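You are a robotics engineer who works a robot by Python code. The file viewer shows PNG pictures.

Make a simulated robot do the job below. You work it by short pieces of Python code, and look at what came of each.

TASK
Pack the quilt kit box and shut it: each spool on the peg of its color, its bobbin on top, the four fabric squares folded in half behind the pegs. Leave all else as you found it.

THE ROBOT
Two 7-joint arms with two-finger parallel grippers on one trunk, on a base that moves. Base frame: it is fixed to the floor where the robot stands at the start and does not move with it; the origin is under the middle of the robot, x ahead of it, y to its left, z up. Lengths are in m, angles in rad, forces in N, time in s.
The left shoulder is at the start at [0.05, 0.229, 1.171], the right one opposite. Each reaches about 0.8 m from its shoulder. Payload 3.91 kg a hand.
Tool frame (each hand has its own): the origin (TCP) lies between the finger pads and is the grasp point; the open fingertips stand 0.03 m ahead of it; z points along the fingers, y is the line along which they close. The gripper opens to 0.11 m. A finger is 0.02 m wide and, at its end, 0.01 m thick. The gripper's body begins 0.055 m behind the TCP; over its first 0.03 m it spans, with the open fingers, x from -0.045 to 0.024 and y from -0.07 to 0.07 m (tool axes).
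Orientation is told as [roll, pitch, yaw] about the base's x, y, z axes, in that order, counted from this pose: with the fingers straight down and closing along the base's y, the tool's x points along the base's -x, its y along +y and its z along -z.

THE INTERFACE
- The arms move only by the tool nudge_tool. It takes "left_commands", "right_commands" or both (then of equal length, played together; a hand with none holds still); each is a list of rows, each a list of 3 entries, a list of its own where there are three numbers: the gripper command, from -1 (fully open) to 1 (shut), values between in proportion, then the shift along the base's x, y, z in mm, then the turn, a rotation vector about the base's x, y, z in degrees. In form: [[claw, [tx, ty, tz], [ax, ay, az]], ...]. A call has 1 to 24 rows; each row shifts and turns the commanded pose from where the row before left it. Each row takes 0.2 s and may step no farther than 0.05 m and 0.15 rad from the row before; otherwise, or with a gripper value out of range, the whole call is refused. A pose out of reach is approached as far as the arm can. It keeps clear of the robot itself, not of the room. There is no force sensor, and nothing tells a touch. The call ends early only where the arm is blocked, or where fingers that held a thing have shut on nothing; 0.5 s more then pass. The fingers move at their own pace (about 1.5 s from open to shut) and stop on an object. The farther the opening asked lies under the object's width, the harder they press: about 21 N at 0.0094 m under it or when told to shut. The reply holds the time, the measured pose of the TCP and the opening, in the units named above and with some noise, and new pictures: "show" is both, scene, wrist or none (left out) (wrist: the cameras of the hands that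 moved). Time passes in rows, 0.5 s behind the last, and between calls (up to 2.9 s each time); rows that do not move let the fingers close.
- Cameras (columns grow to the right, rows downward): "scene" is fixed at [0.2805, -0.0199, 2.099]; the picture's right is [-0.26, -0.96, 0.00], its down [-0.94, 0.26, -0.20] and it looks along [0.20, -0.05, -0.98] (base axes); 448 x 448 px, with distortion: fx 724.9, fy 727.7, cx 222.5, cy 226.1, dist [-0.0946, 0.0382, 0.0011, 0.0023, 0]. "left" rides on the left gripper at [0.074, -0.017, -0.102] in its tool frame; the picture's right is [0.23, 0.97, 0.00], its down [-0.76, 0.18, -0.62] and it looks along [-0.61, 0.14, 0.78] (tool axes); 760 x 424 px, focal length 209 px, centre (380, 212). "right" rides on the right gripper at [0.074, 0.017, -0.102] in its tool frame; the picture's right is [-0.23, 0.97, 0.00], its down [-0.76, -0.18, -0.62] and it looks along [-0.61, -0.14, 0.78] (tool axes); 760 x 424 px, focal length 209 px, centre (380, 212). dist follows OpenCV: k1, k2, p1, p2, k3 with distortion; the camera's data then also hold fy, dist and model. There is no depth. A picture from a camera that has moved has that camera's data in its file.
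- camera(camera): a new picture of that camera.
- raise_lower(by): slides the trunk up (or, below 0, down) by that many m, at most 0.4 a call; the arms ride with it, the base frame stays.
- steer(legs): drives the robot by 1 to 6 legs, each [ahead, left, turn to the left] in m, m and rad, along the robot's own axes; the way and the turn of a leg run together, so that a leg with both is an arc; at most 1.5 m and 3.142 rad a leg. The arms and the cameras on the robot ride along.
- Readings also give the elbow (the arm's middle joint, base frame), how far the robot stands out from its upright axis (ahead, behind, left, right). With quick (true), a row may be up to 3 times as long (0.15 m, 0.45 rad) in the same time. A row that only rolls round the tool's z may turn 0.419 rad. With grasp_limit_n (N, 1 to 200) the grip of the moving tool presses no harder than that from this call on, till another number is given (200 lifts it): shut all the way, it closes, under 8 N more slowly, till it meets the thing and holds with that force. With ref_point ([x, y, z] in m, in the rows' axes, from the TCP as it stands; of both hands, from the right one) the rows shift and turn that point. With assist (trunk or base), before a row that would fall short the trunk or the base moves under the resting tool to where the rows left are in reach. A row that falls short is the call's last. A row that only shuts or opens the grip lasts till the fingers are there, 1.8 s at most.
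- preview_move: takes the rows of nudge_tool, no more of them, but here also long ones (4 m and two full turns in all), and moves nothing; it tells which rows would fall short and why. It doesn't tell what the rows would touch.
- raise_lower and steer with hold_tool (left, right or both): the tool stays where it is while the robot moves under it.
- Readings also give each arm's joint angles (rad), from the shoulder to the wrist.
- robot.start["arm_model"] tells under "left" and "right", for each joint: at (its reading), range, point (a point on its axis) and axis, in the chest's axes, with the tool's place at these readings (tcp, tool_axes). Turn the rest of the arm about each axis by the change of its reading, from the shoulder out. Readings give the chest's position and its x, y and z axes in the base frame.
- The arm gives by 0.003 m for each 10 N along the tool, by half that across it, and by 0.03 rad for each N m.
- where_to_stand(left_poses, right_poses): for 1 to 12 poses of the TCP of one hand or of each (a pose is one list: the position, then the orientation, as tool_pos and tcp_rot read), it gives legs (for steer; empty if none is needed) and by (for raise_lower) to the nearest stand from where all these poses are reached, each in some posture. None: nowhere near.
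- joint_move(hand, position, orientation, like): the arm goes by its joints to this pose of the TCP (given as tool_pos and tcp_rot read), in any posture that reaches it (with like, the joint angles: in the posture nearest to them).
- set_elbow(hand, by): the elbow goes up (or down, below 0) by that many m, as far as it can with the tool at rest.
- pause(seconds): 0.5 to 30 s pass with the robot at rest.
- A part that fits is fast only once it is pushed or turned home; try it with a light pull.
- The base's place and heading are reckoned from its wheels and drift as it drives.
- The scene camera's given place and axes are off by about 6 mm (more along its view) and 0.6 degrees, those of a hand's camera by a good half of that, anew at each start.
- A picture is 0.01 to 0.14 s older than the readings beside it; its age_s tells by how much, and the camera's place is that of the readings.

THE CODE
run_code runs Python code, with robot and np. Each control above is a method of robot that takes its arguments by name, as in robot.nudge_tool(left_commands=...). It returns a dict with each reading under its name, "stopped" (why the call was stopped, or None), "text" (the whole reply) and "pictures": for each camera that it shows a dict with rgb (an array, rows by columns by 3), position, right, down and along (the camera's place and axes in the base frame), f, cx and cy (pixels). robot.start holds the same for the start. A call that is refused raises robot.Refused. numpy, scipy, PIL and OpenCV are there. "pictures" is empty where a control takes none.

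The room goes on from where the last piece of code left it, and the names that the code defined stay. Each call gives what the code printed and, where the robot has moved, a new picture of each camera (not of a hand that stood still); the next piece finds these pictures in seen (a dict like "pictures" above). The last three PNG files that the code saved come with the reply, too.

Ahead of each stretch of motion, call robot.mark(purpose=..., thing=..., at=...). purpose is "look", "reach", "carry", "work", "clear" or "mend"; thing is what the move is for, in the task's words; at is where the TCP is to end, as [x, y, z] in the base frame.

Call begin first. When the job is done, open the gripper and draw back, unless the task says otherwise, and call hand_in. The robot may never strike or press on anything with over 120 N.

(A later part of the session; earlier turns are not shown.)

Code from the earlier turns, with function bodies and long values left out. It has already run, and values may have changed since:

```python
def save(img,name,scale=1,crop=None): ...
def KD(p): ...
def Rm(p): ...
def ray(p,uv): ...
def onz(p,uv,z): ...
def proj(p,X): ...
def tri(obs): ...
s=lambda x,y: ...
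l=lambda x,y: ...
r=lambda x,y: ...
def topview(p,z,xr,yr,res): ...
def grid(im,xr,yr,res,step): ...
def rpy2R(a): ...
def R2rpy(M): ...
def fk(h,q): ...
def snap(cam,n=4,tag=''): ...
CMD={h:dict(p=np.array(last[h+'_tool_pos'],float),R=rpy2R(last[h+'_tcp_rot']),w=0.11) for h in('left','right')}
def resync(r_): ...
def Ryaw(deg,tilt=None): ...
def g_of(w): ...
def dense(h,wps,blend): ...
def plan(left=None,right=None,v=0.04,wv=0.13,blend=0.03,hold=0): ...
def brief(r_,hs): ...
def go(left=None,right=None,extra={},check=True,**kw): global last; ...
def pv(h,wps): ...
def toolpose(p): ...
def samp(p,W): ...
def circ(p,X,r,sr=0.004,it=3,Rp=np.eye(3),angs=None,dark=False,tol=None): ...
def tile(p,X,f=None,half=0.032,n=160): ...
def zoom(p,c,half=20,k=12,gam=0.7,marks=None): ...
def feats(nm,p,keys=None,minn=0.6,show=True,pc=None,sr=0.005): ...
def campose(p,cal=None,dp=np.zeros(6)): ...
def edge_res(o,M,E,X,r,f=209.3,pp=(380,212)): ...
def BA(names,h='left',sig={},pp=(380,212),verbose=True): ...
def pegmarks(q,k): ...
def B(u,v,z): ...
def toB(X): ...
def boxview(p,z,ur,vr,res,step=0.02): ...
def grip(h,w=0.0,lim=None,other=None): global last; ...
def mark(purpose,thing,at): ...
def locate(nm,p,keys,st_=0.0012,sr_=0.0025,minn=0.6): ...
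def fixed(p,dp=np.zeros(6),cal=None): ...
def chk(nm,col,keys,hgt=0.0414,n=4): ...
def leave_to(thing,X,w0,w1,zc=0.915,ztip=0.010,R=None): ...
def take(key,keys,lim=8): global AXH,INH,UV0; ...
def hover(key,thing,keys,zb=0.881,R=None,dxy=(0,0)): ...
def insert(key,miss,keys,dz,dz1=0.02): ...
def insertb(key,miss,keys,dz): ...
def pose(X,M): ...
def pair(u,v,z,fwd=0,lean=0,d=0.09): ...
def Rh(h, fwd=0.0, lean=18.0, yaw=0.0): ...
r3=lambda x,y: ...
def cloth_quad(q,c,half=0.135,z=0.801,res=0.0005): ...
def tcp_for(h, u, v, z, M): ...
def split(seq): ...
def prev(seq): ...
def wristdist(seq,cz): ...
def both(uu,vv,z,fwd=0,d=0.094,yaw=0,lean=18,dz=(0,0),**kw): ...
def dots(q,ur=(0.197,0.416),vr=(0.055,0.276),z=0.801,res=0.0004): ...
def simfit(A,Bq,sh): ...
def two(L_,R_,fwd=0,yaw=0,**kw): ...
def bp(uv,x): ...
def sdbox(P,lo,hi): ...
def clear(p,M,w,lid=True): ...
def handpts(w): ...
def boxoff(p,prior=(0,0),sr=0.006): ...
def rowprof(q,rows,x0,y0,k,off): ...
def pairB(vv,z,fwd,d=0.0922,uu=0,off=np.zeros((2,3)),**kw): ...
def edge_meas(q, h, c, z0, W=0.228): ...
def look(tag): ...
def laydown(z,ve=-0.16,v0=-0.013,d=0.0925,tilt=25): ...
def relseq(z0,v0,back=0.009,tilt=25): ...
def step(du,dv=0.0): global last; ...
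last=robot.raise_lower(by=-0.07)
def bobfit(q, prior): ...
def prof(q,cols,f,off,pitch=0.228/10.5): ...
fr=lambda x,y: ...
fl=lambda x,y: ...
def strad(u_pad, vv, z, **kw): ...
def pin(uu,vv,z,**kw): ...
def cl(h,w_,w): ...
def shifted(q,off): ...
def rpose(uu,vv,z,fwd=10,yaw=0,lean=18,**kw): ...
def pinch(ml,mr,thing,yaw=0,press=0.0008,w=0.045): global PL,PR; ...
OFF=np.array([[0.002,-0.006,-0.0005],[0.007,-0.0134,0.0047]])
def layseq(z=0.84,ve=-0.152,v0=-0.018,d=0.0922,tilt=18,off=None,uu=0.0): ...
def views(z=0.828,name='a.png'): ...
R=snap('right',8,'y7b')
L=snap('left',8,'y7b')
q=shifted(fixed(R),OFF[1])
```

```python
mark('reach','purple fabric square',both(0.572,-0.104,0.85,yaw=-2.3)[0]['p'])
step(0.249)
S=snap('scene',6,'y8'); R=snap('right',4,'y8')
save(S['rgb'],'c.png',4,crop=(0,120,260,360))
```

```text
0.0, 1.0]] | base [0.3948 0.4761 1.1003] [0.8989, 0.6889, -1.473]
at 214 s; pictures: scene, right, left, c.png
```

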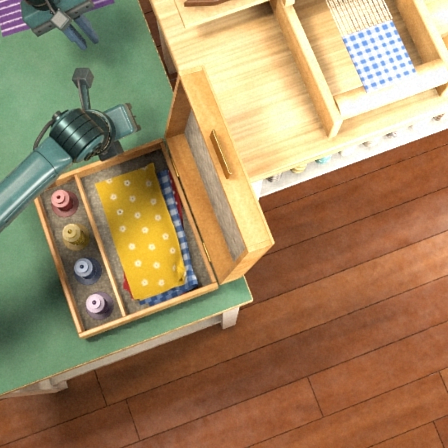

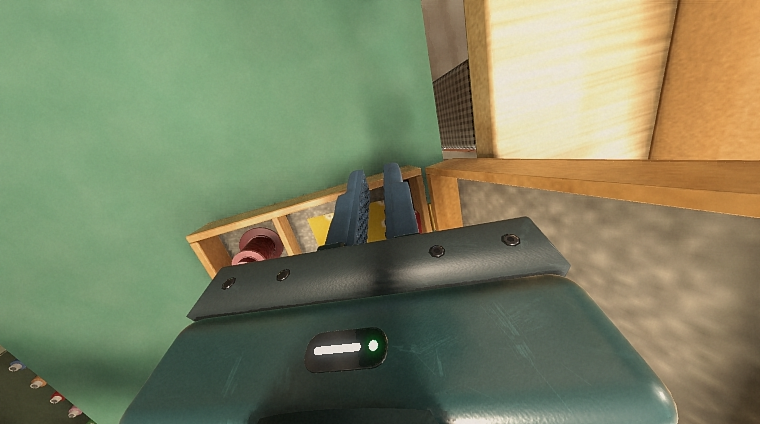

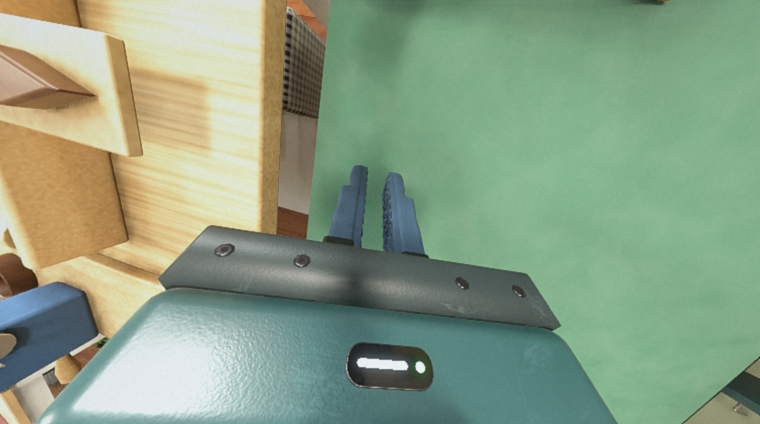

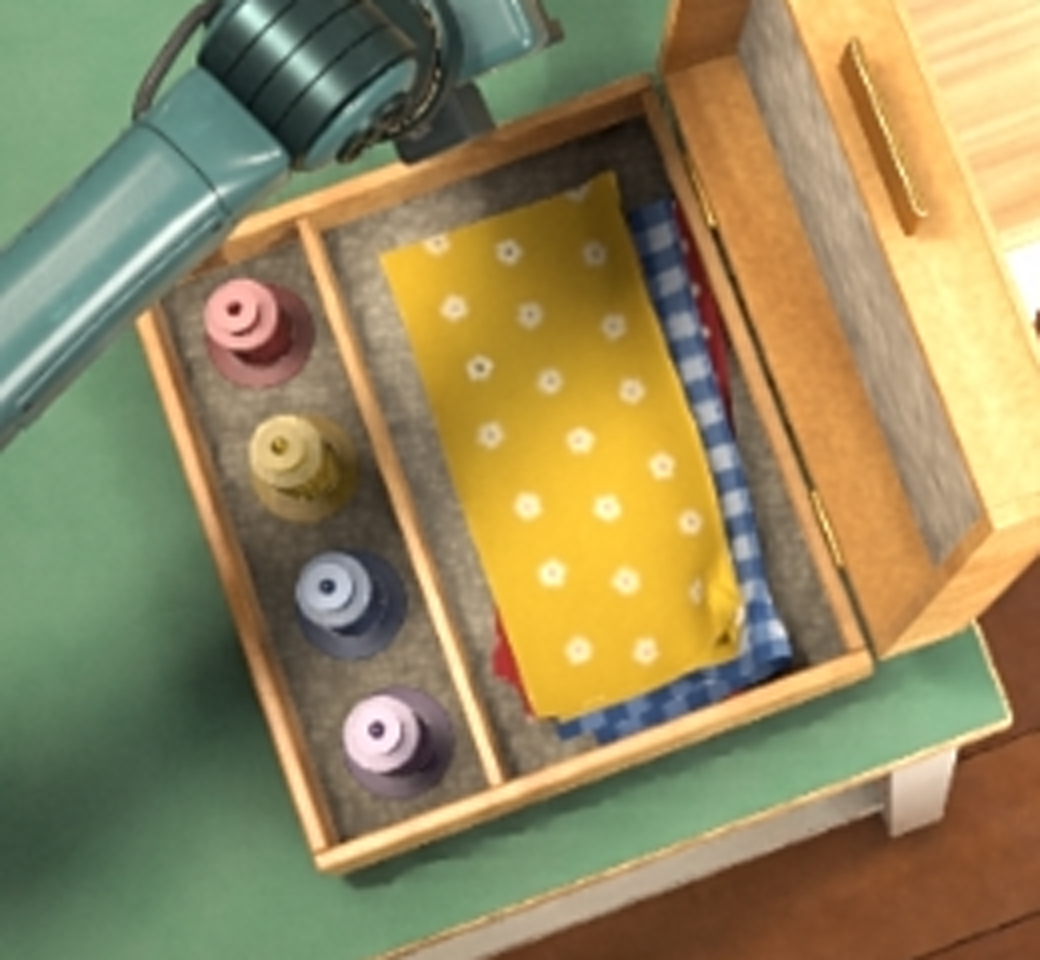

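```python
seq=[both(0.45,-0.112,0.90,fwd=6,yaw=-1.5,w=0.04,v=0.035),both(0.572,-0.106,0.85,yaw=-2.3,w=0.05,v=0.03)]
prev(seq)
go(**split(seq),blend=0.04)
L,R,S=look('p0')
ml=edge_meas(fixed(L),'left',(0.572,-0.106),0.801); mr=edge_meas(fixed(R),'right',(0.572,-0.106),0.803); print(ml,mr)
a=boxview(fixed(L),ml['z'],(0.42,0.72),(-0.25,0.04),0.0005,0.02)
b=boxview(fixed(R),mr['z'],(0.42,0.72),(-0.25,0.04),0.0005,0.02)
save(np.hstack([a,b]),'a.png',1.1)
```

```text
every row is in reach
rows 12
left t 218.0 pos [1.2255 0.1309 0.8815] err mm [ 0.1  0.3 -0.1] rot err deg [-0.27 -0.14  0.21] w 0.0494 q [1.396, 0.682, -1.361, 1.044, -1.438, 1.491, -1.278] elb [1.3382, 0.431, 1.061] chest z 1.1004
right t 218.0 pos [1.0377 0.1199 0.8817] err mm [-0.4 -0.6  0.1] rot err deg [-0.18  0.23 -0.06] w 0.0487 q [1.6, -0.096, -1.833, 0.735, -1.136, 1.185, -0.773] elb [0.757, 0.3161, 1.104] chest z 1.1004
{'mid': np.float64(-0.10540000000000001), 'z': np.float64(0.8006489087446422), 'edge': np.float64(0.6869999999999999), 'w': np.float64(0.22840000000000002)} {'mid': np.float64(-0.10279999999999999), 'z': np.float64(0.806453132516463), 'edge': np.float64(0.4668), 'w': np.float64(0.228)}
at 218 s; pictures: scene, right, left, a.png
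```

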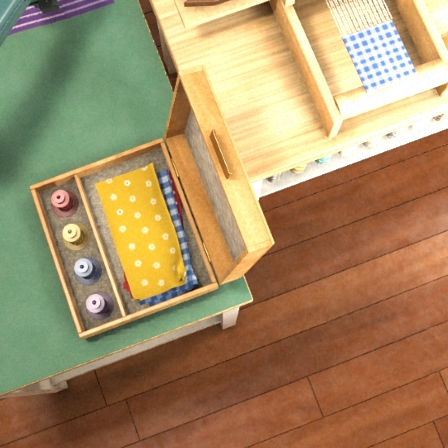

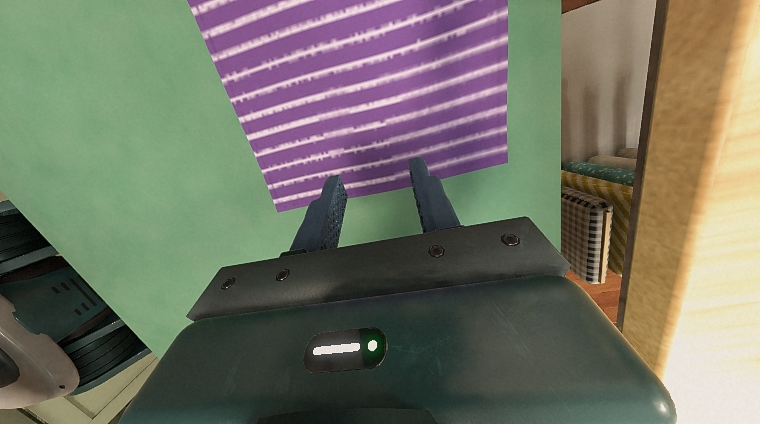

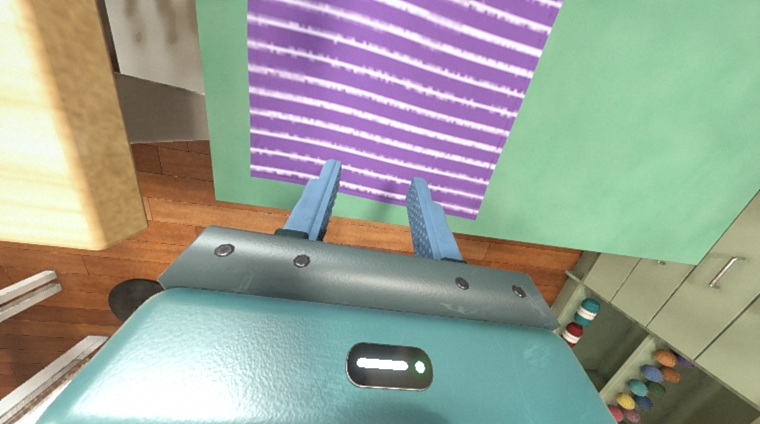

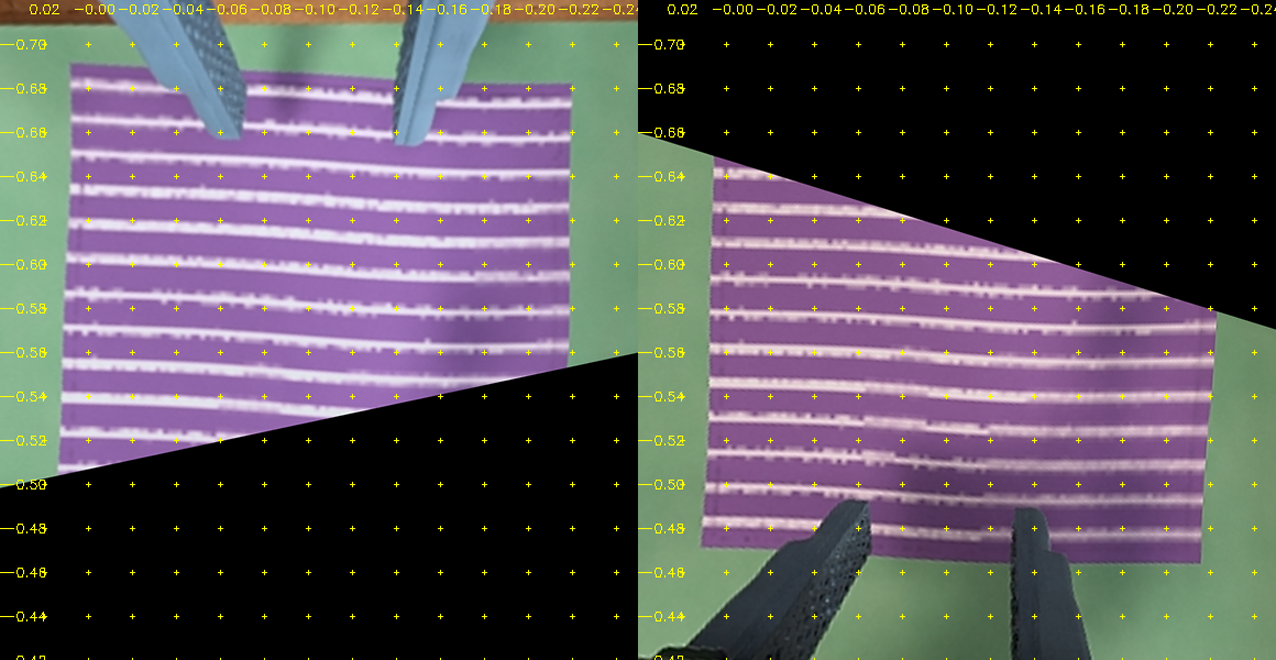

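```python
yaw=-2.3; press=0.0008
PL=np.array([ml['edge']-0.02,ml['mid'],ml['z']-press]); PR=np.array([mr['edge']+0.02,mr['mid']+0.0003,mr['z']-press])
mark('reach','purple fabric square',two(PL,PR,yaw=yaw)[0]['p'])
go(**split([two(PL+[0,0,.025],PR+[0,0,.025],yaw=yaw,v=0.02,w=0.045),two(PL+[0,0,.007],PR+[0,0,.007],yaw=yaw,v=0.012),two(PL,PR,yaw=yaw,v=0.005)]),blend=0.005)
e=[last[h+'_tool_pos'][2]-CMD[h]['p'][2] for h in('left','right')]; print(e)
L,R,S=look('p1')
print(edge_meas(fixed(L),'left',(0.572,-0.106),0.801),edge_meas(fixed(R),'right',(0.572,-0.106),0.806))
```

```text
rows 6
left t 219.3 pos [1.2254 0.1352 0.8341] err mm [-0.6  0.1  2.6] rot err deg [-0.28  0.09  0.21] w 0.0455 q [1.314, 0.677, -1.372, 1.028, -1.456, 1.407, -1.312] elb [1.3362, 0.4339, 1.0399] chest z 1.1006
right t 219.3 pos [1.0456 0.1202 0.8389] err mm [-1.2 -0.9  1.6] rot err deg [-0.28  0.11 -0.16] w 0.0447 q [1.511, -0.154, -1.848, 0.632, -1.157, 1.14, -0.822] elb [0.7741, 0.3221, 1.077] chest z 1.1006
[np.float64(0.0026292258227537113), np.float64(0.0016250020509329666)]
{'mid': np.float64(-0.1056), 'z': np.float64(0.7999256214684949), 'edge': np.float64(0.6866), 'w': np.float64(0.22800000000000004)} {'mid': np.float64(-0.1036), 'z': np.float64(0.8057286803483144), 'edge': np.float64(0.4663999999999999), 'w': np.float64(0.22800000000000004)}
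at 219 s; pictures: scene, right, left
```

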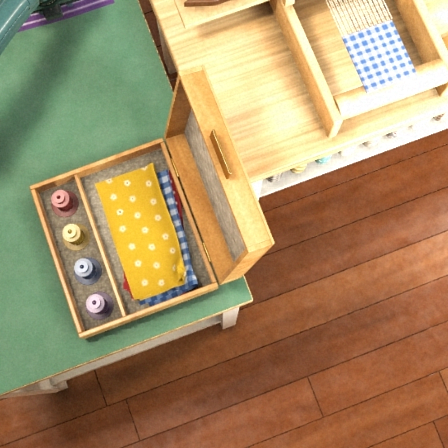

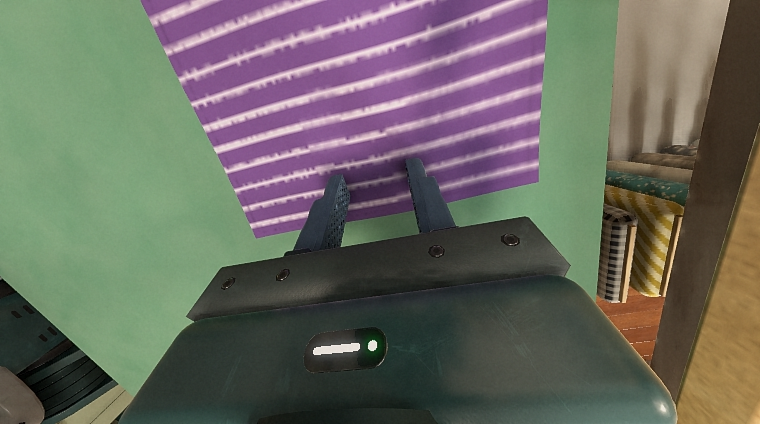

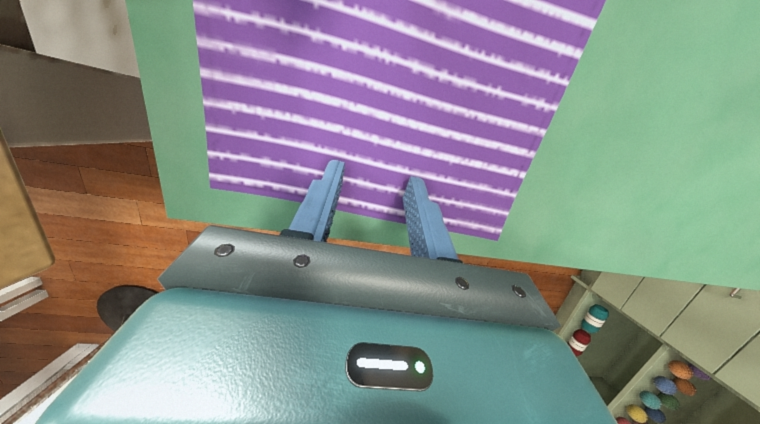

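```python
mark('work','purple fabric square',CMD['left']['p'])
grip('left',0.013,200,other='right')
L,R,S=look('p2')
save(zoom(R,(380,160),70,7,0.8),'a.png'); save(zoom(L,(380,160),70,7,1.0),'b.png')
print(edge_meas(fixed(L),'left',(0.572,-0.106),0.801),edge_meas(fixed(R),'right',(0.572,-0.106),0.806))
```

```text
left t 220.9 pos [1.2255 0.1348 0.834 ] err mm [-0.5 -0.3  2.5] rot err deg [-0.38 -0.03  0.14] w 0.0119 q [1.314, 0.677, -1.372, 1.03, -1.457, 1.405, -1.312] elb [1.3362, 0.4339, 1.0399] chest z 1.1004
right t 220.9 pos [1.046  0.1205 0.8389] err mm [-0.8 -0.6  1.6] rot err deg [-0.    0.01 -0.07] w 0.0129 q [1.51, -0.157, -1.845, 0.625, -1.155, 1.147, -0.826] elb [0.775, 0.322, 1.076] chest z 1.1004
{'mid': np.float64(-0.1052), 'z': np.float64(0.7769161320431126), 'edge': np.float64(0.6972), 'w': np.float64(0.228)} {'mid': np.float64(-0.09839999999999999), 'z': np.float64(0.7871225701305979), 'edge': np.float64(0.46159999999999995), 'w': np.float64(0.22799999999999998)}
at 221 s; pictures: scene, right, left, a.png, b.png
```

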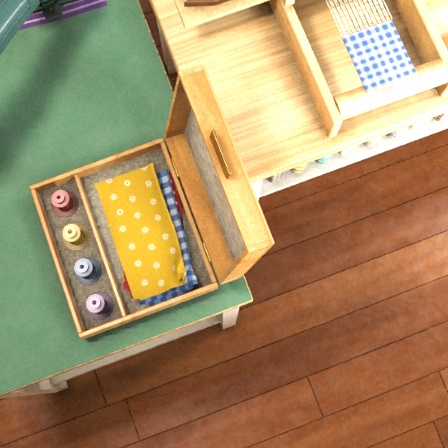

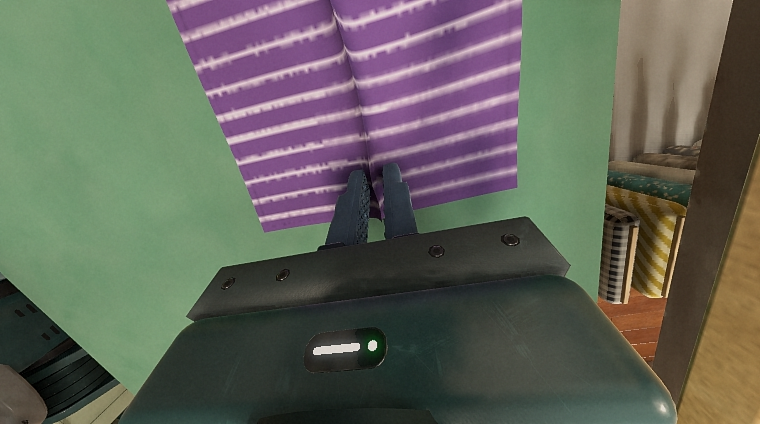

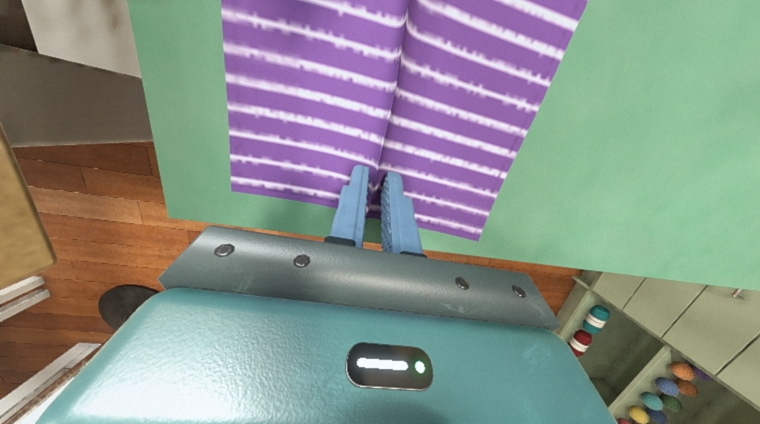

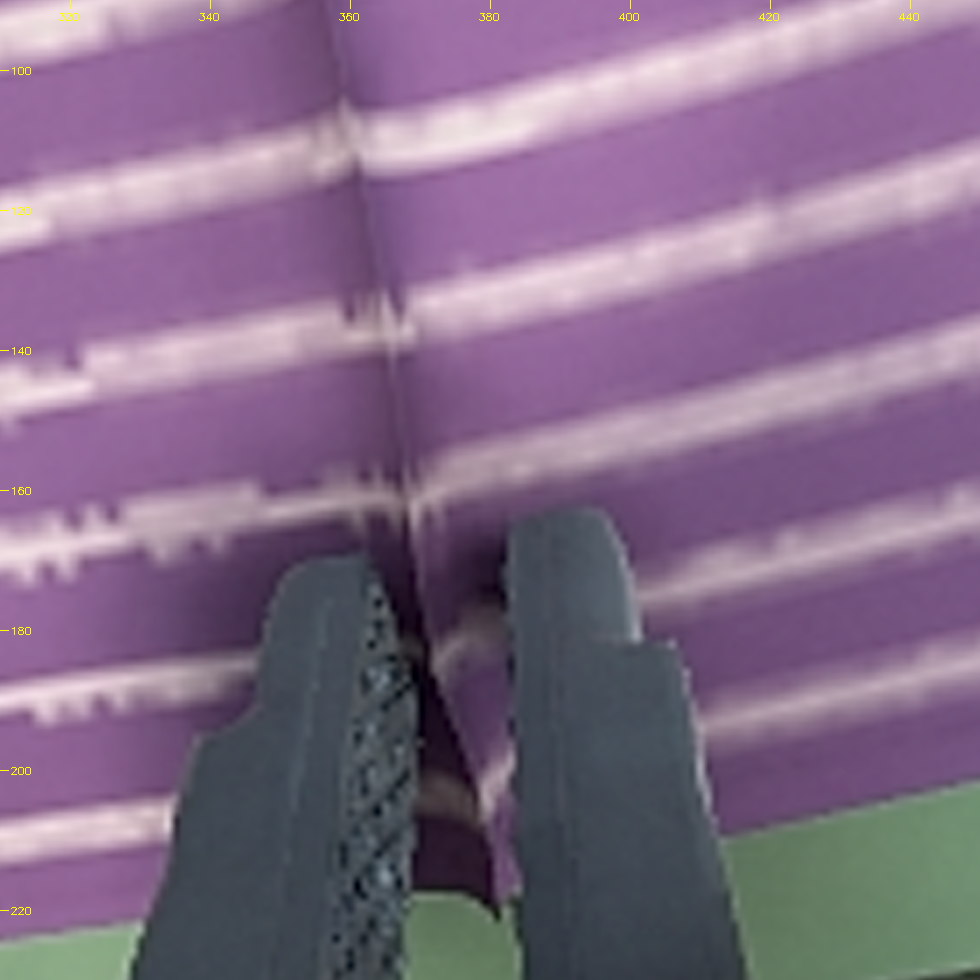

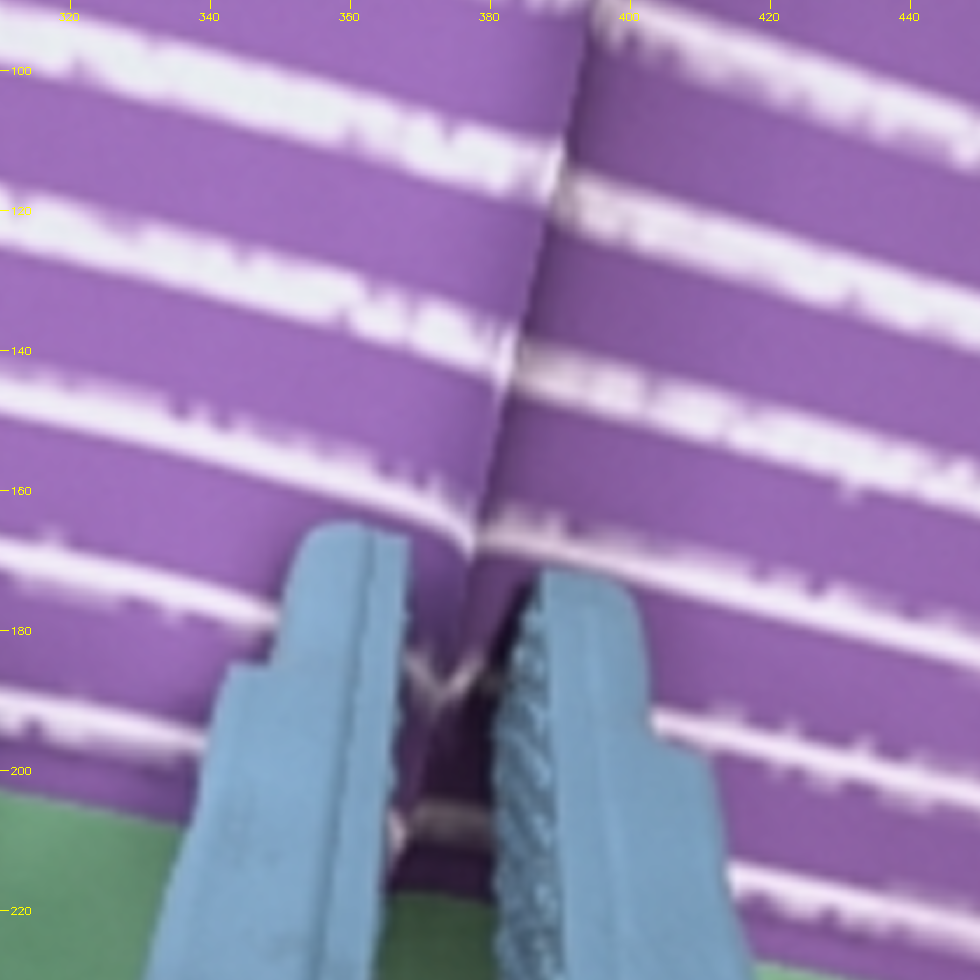

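```python
robot.nudge_tool.__doc__
PL=PL+[0,0,0.0045]; PR=PR+[0,0,0.004]
rows=lambda dz:[[g_of(0.013),[0,0,dz],[0,0,0]],[g_of(0.0),[0,0,0],[0,0,0]]]
last=robot.nudge_tool(left_commands=rows(4.5),right_commands=rows(4.0))
CMD['left']['p']=CMD['left']['p']+[0,0,0.0045]; CMD['right']['p']=CMD['right']['p']+[0,0,0.004]
for h in('left','right'): CMD[h]['w']=0.0
brief(last,['left','right'])
L,R,S=look('p3')
a=boxview(fixed(L),0.8005,(0.42,0.72),(-0.25,0.04),0.0005,0.02)
b=boxview(fixed(R),0.806,(0.42,0.72),(-0.25,0.04),0.0005,0.02)
save(np.hstack([a,b]),'a.png',1.1)
save(np.hstack([zoom(L,(380,160),60,5,1.0),zoom(R,(380,160),60,5,0.8)]),'b.png')
```

```text
left t 226.2 pos [1.2259 0.1355 0.8361] err mm [-0.1  0.4  0.1] rot err deg [ 0.01 -0.12  0.13] w 0.0021 q [1.319, 0.679, -1.372, 1.033, -1.456, 1.415, -1.307] elb [1.3369, 0.4339, 1.041] chest z 1.1004
right t 226.2 pos [1.0458 0.1209 0.8416] err mm [-1.  -0.2  0.3] rot err deg [ 0.1   0.13 -0.03] w 0.0018 q [1.517, -0.152, -1.845, 0.635, -1.155, 1.148, -0.819] elb [0.7741, 0.3211, 1.0791] chest z 1.1004
at 226 s; pictures: scene, right, left, a.png, b.png
```

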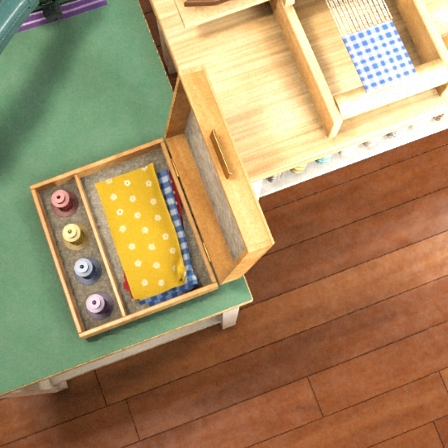

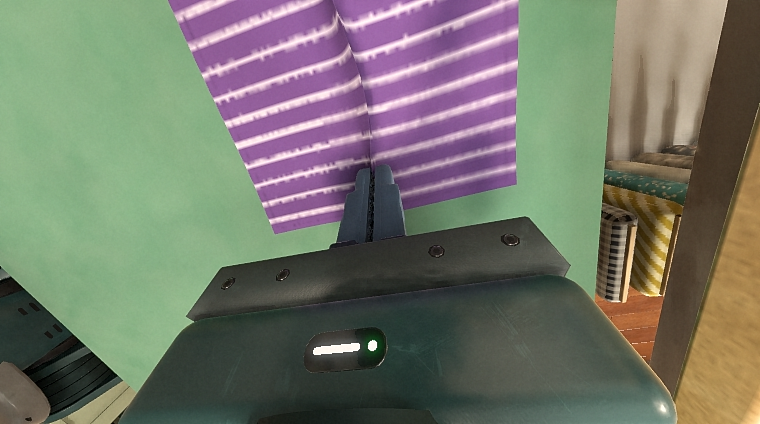

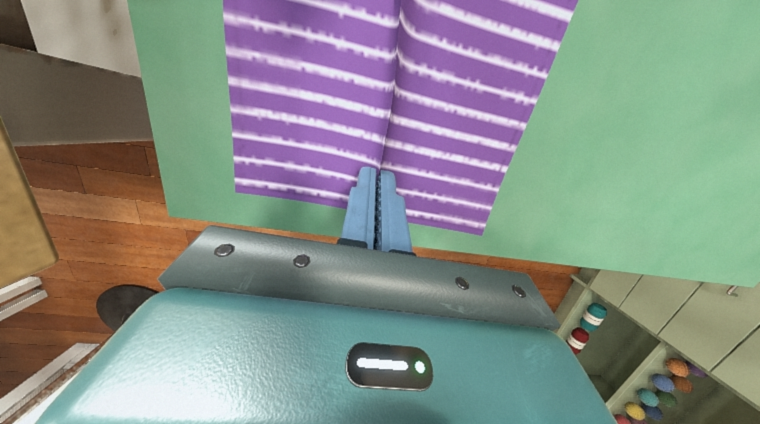

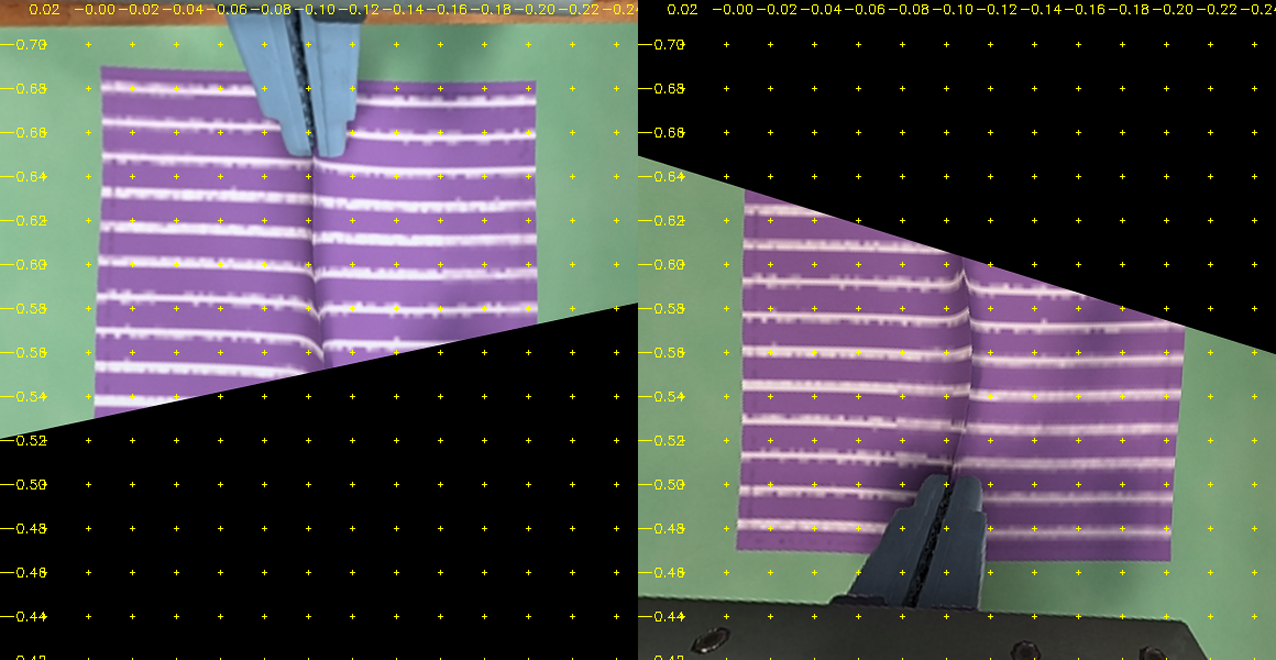

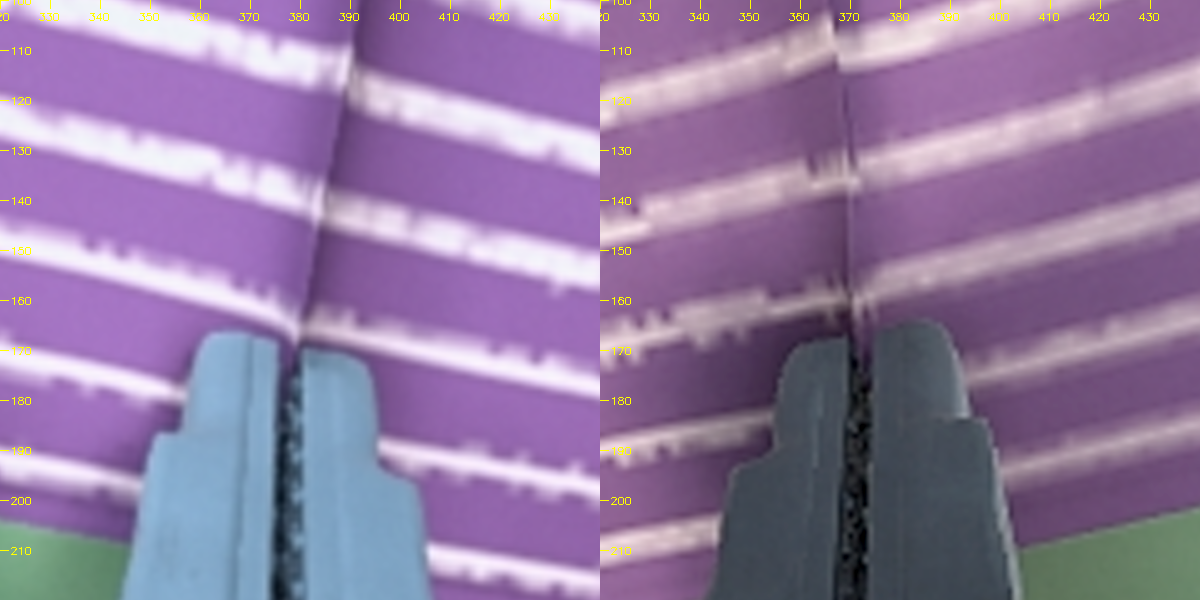

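```python
OFF2=OFF+np.array([[0,0,0.002],[0,0,0.002]])
seq=[two(PL+[0,0.002,0.05],PR+[0,0.002,0.05],yaw=-2.3,v=0.015),
     two(PL+[-0.005,0.006,0.112],PR+[-0.005,0.006,0.112],fwd=4,yaw=-2.3,v=0.025),
     pairB(-0.08,0.968,11,d=0.0925,uu=0.49,off=OFF2,v=0.03),
     pairB(-0.055,0.970,20,d=0.0922,uu=0.243,off=OFF2,v=0.03)]
prev(seq); wristdist(seq,1.10)
mark('carry','purple fabric square',seq[-1][0]['p'])
go(**split(seq),blend=0.03)
L,R,S=look('p4')
save(S['rgb'],'c.png',2)
```

```text
every row is in reach
[0.544, 0.586]
[0.524, 0.567]
[0.48, 0.517]
[0.48, 0.433]
rows 19
left t 230.5 pos [0.8922 0.1591 1.0011] err mm [-0.3  0.  -0.1] rot err deg [-0.02  0.14  0.05] w 0.0021 q [1.618, 0.209, -1.407, 1.47, -1.766, 1.337, -0.356] elb [1.2091, 0.3609, 1.117] chest z 1.0999
right t 230.5 pos [0.714  0.1341 1.0066] err mm [-1.1 -0.8  0.2] rot err deg [ 0.14  0.01 -0.07] w 0.0018 q [1.974, 0.974, -1.873, 1.693, -1.311, 1.119, -0.941] elb [0.4512, 0.4151, 1.1689] chest z 1.0999
at 231 s; pictures: scene, right, left, c.png
```

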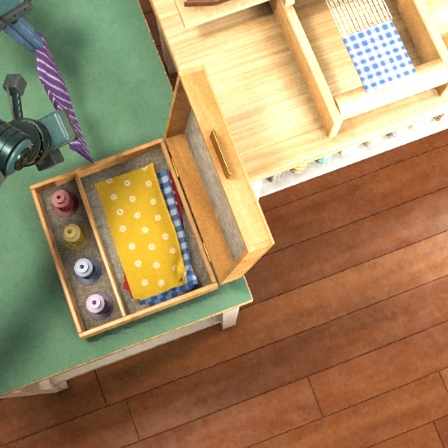

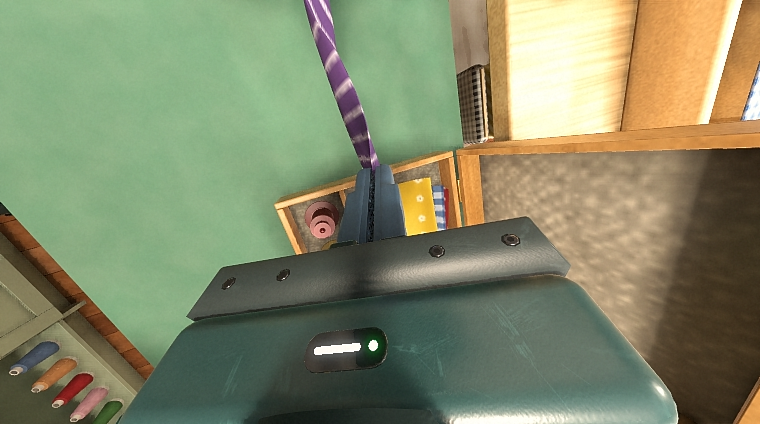

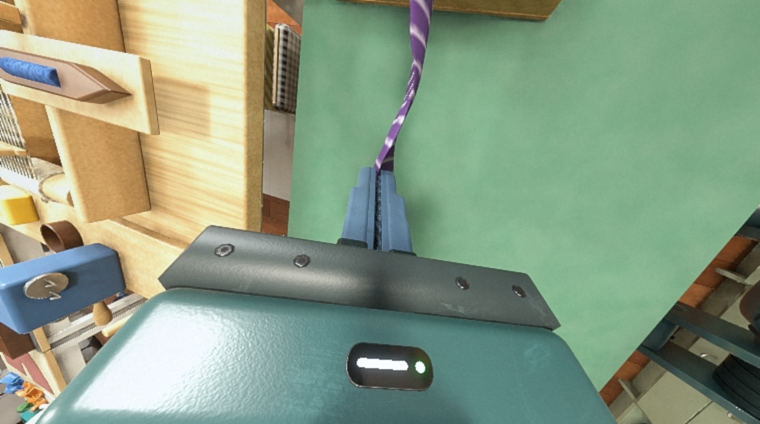

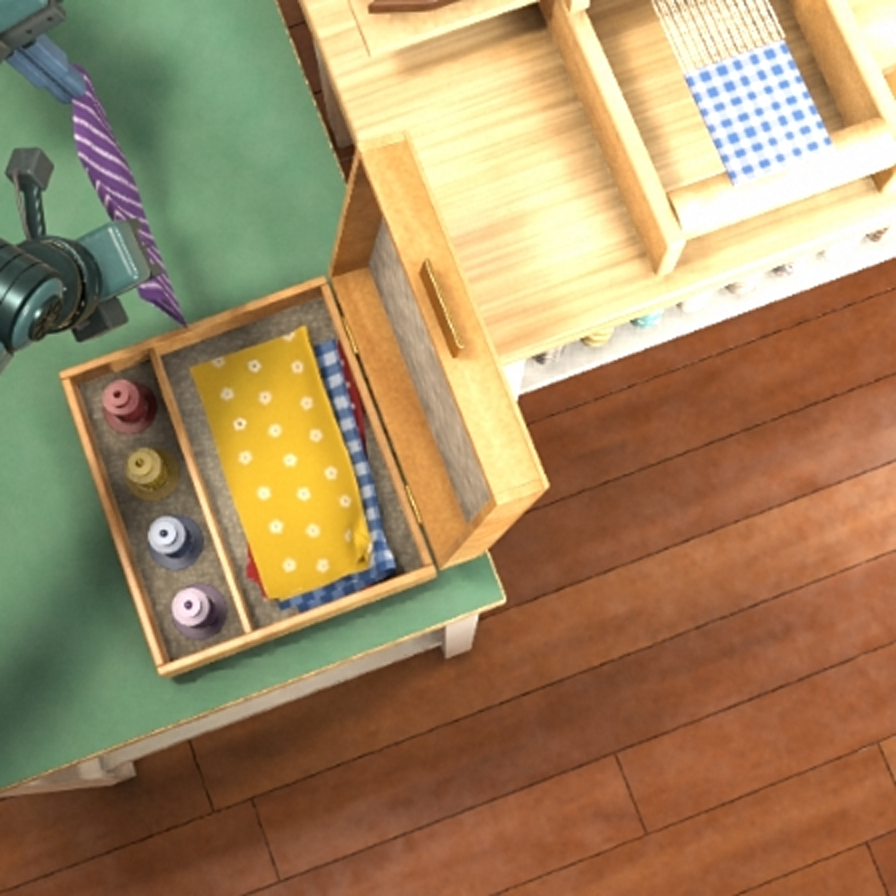

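```python
mark('carry','purple fabric square',pairB(-0.055,0.970,20,d=0.0922,off=OFF2)[0]['p'])
step(-0.252)
L,R,S=look('p5')
oL=bobfit(fixed(L),OFF[0]); oR=bobfit(fixed(R),OFF[1]); print(oL,oR)
oL=bobfit(fixed(L),oL[0]); oR=bobfit(fixed(R),oR[0]); print(oL,oR)
for h,o in(('left',oL[0]),('right',oR[0])): print(h,toB(CMD[h]['p']+CMD[h]['R']@np.array([-0.01,0,0.03]))-o)
a=boxview(shifted(fixed(L),oL[0]),0.846,(-0.16,0.16),(-0.23,0.07),0.0005,0.02)
b=boxview(shifted(fixed(R),oR[0]),0.846,(-0.16,0.16),(-0.23,0.07),0.0005,0.02)
save(np.hstack([a,b]),'a.png',1.2); save(S['rgb'],'c.png',4,crop=(0,120,260,360))
```

```text
3, 0.0, 1.0]] | base [0.1408 0.476  1.0998] [0.6464, 0.6658, -1.465]
(array([ 0.0006, -0.0054, -0.0006]), 2) (array([ 0.0057, -0.0124,  0.0054]), 2)
(array([ 0.0007, -0.0051,  0.0001]), 3) (array([ 0.0057, -0.0124,  0.0054]), 2)
left [ 0.0822 -0.0561  0.971 ]
right [-0.1034 -0.057   0.9714]
at 233 s; pictures: scene, right, left, a.png, c.png
```

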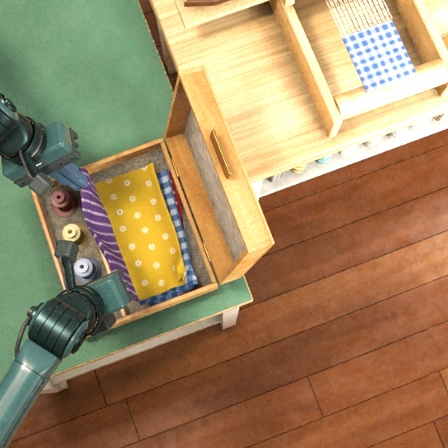

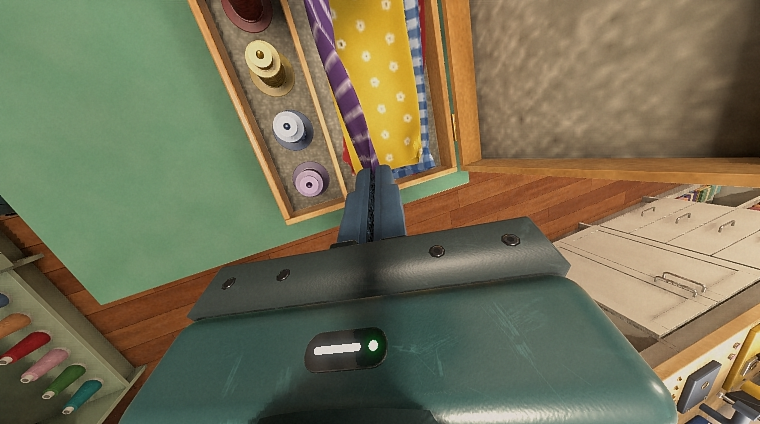

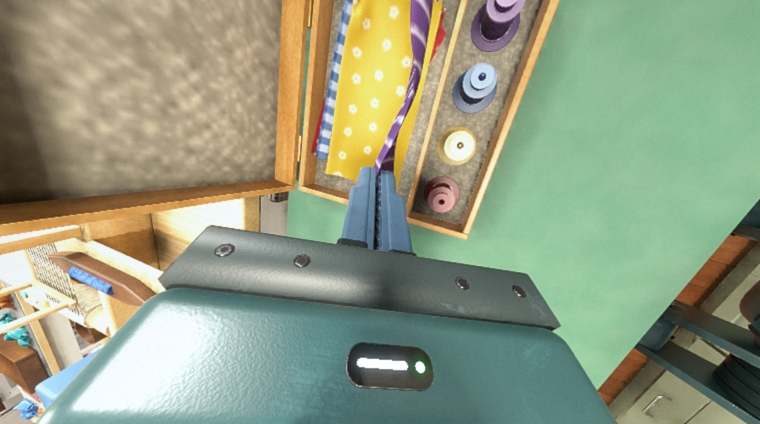

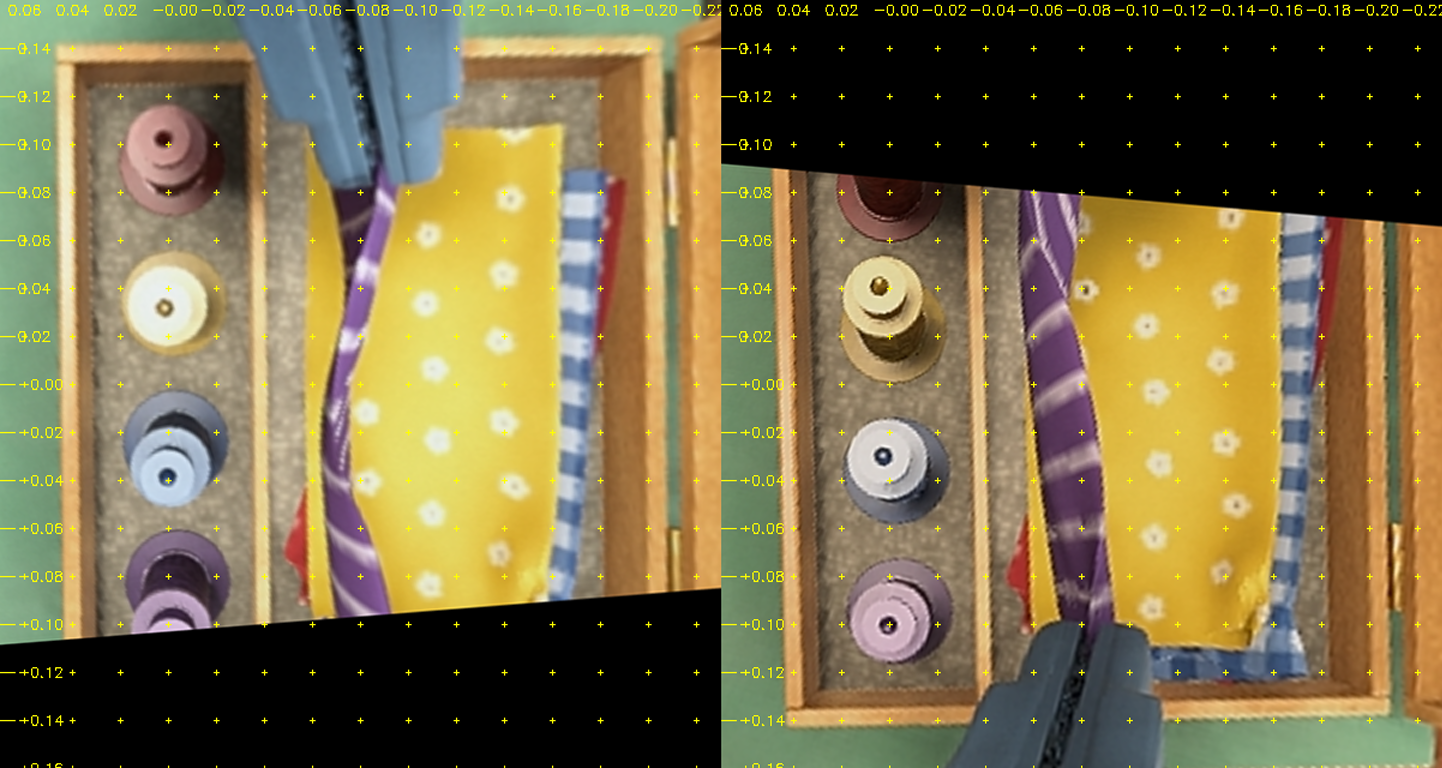

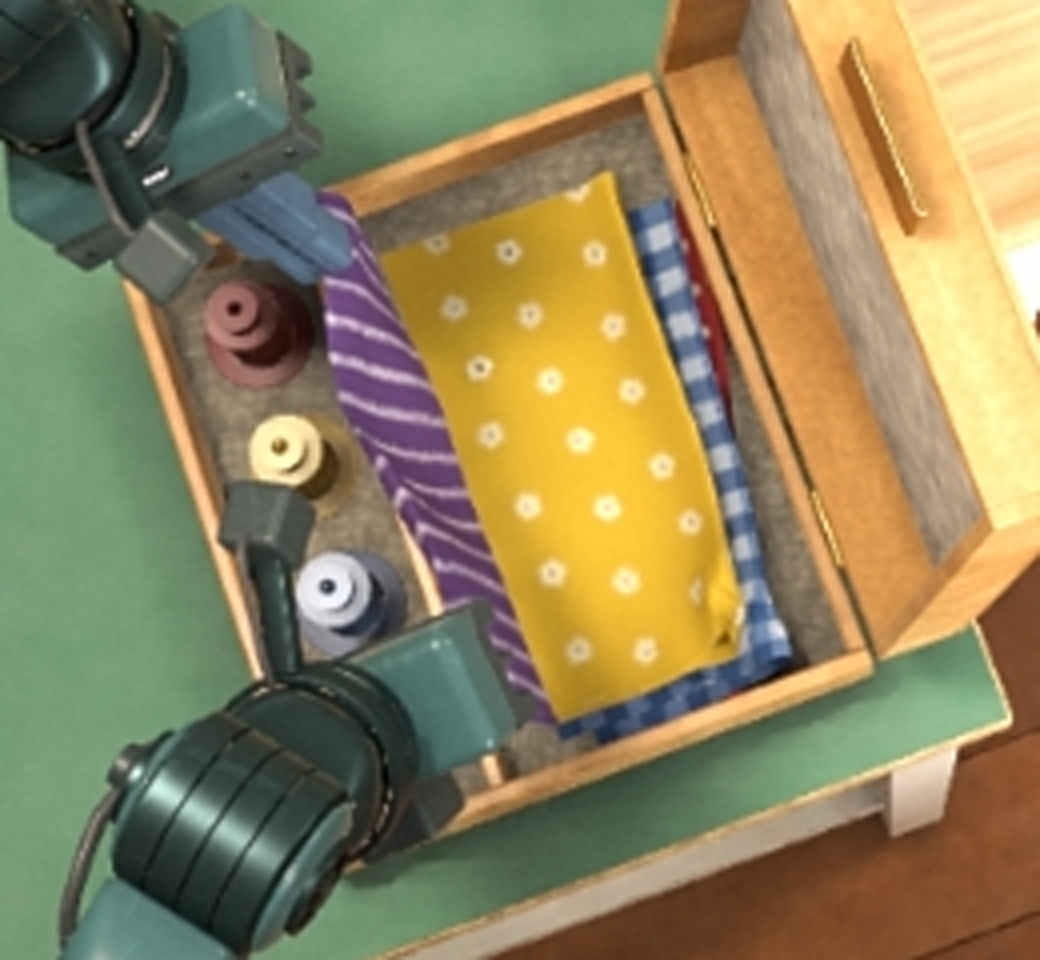

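```python
OFF=np.array([[0.0007,-0.0052,-0.0002],[0.0057,-0.0124,0.0052]]); OFF2=OFF+np.array([[0,0,0.002],[0,0,0.002]])
p5=(L,R,S)
seq=[pairB(-0.035,0.965,20,d=0.0927,uu=-0.004,off=OFF2,v=0.012),pairB(-0.013,0.957,20,d=0.0927,off=OFF2,v=0.01)]
mark('carry','purple fabric square',seq[-1][0]['p'])
go(**split(seq),blend=0.008)
L,R,S=look('p6')
a=boxview(shifted(fixed(L),OFF[0]),0.855,(-0.16,0.16),(-0.19,0.07),0.0004,0.02)
b=boxview(shifted(fixed(R),OFF[1]),0.855,(-0.16,0.16),(-0.19,0.07),0.0004,0.02)
save(np.hstack([a,b]),'a.png',1.1); save(S['rgb'],'c.png',4,crop=(0,120,260,360))
```

```text
rows 6
left t 234.9 pos [0.6469 0.1788 0.9883] err mm [ 1.1 -0.  -0.2] rot err deg [-0.13  0.14  0.08] w 0.0021 q [1.599, 0.29, -1.422, 1.689, -1.806, 1.347, -0.215] elb [0.98, 0.3431, 1.111] chest z 1.0998
right t 234.9 pos [0.4676 0.155  0.9943] err mm [0.3 0.2 0.4] rot err deg [ 0.22  0.14 -0.04] w 0.0018 q [1.99, 1.065, -1.88, 1.899, -1.388, 1.103, -0.81] elb [0.1798, 0.4119, 1.1621] chest z 1.0998
at 235 s; pictures: scene, right, left, a.png, c.png
```

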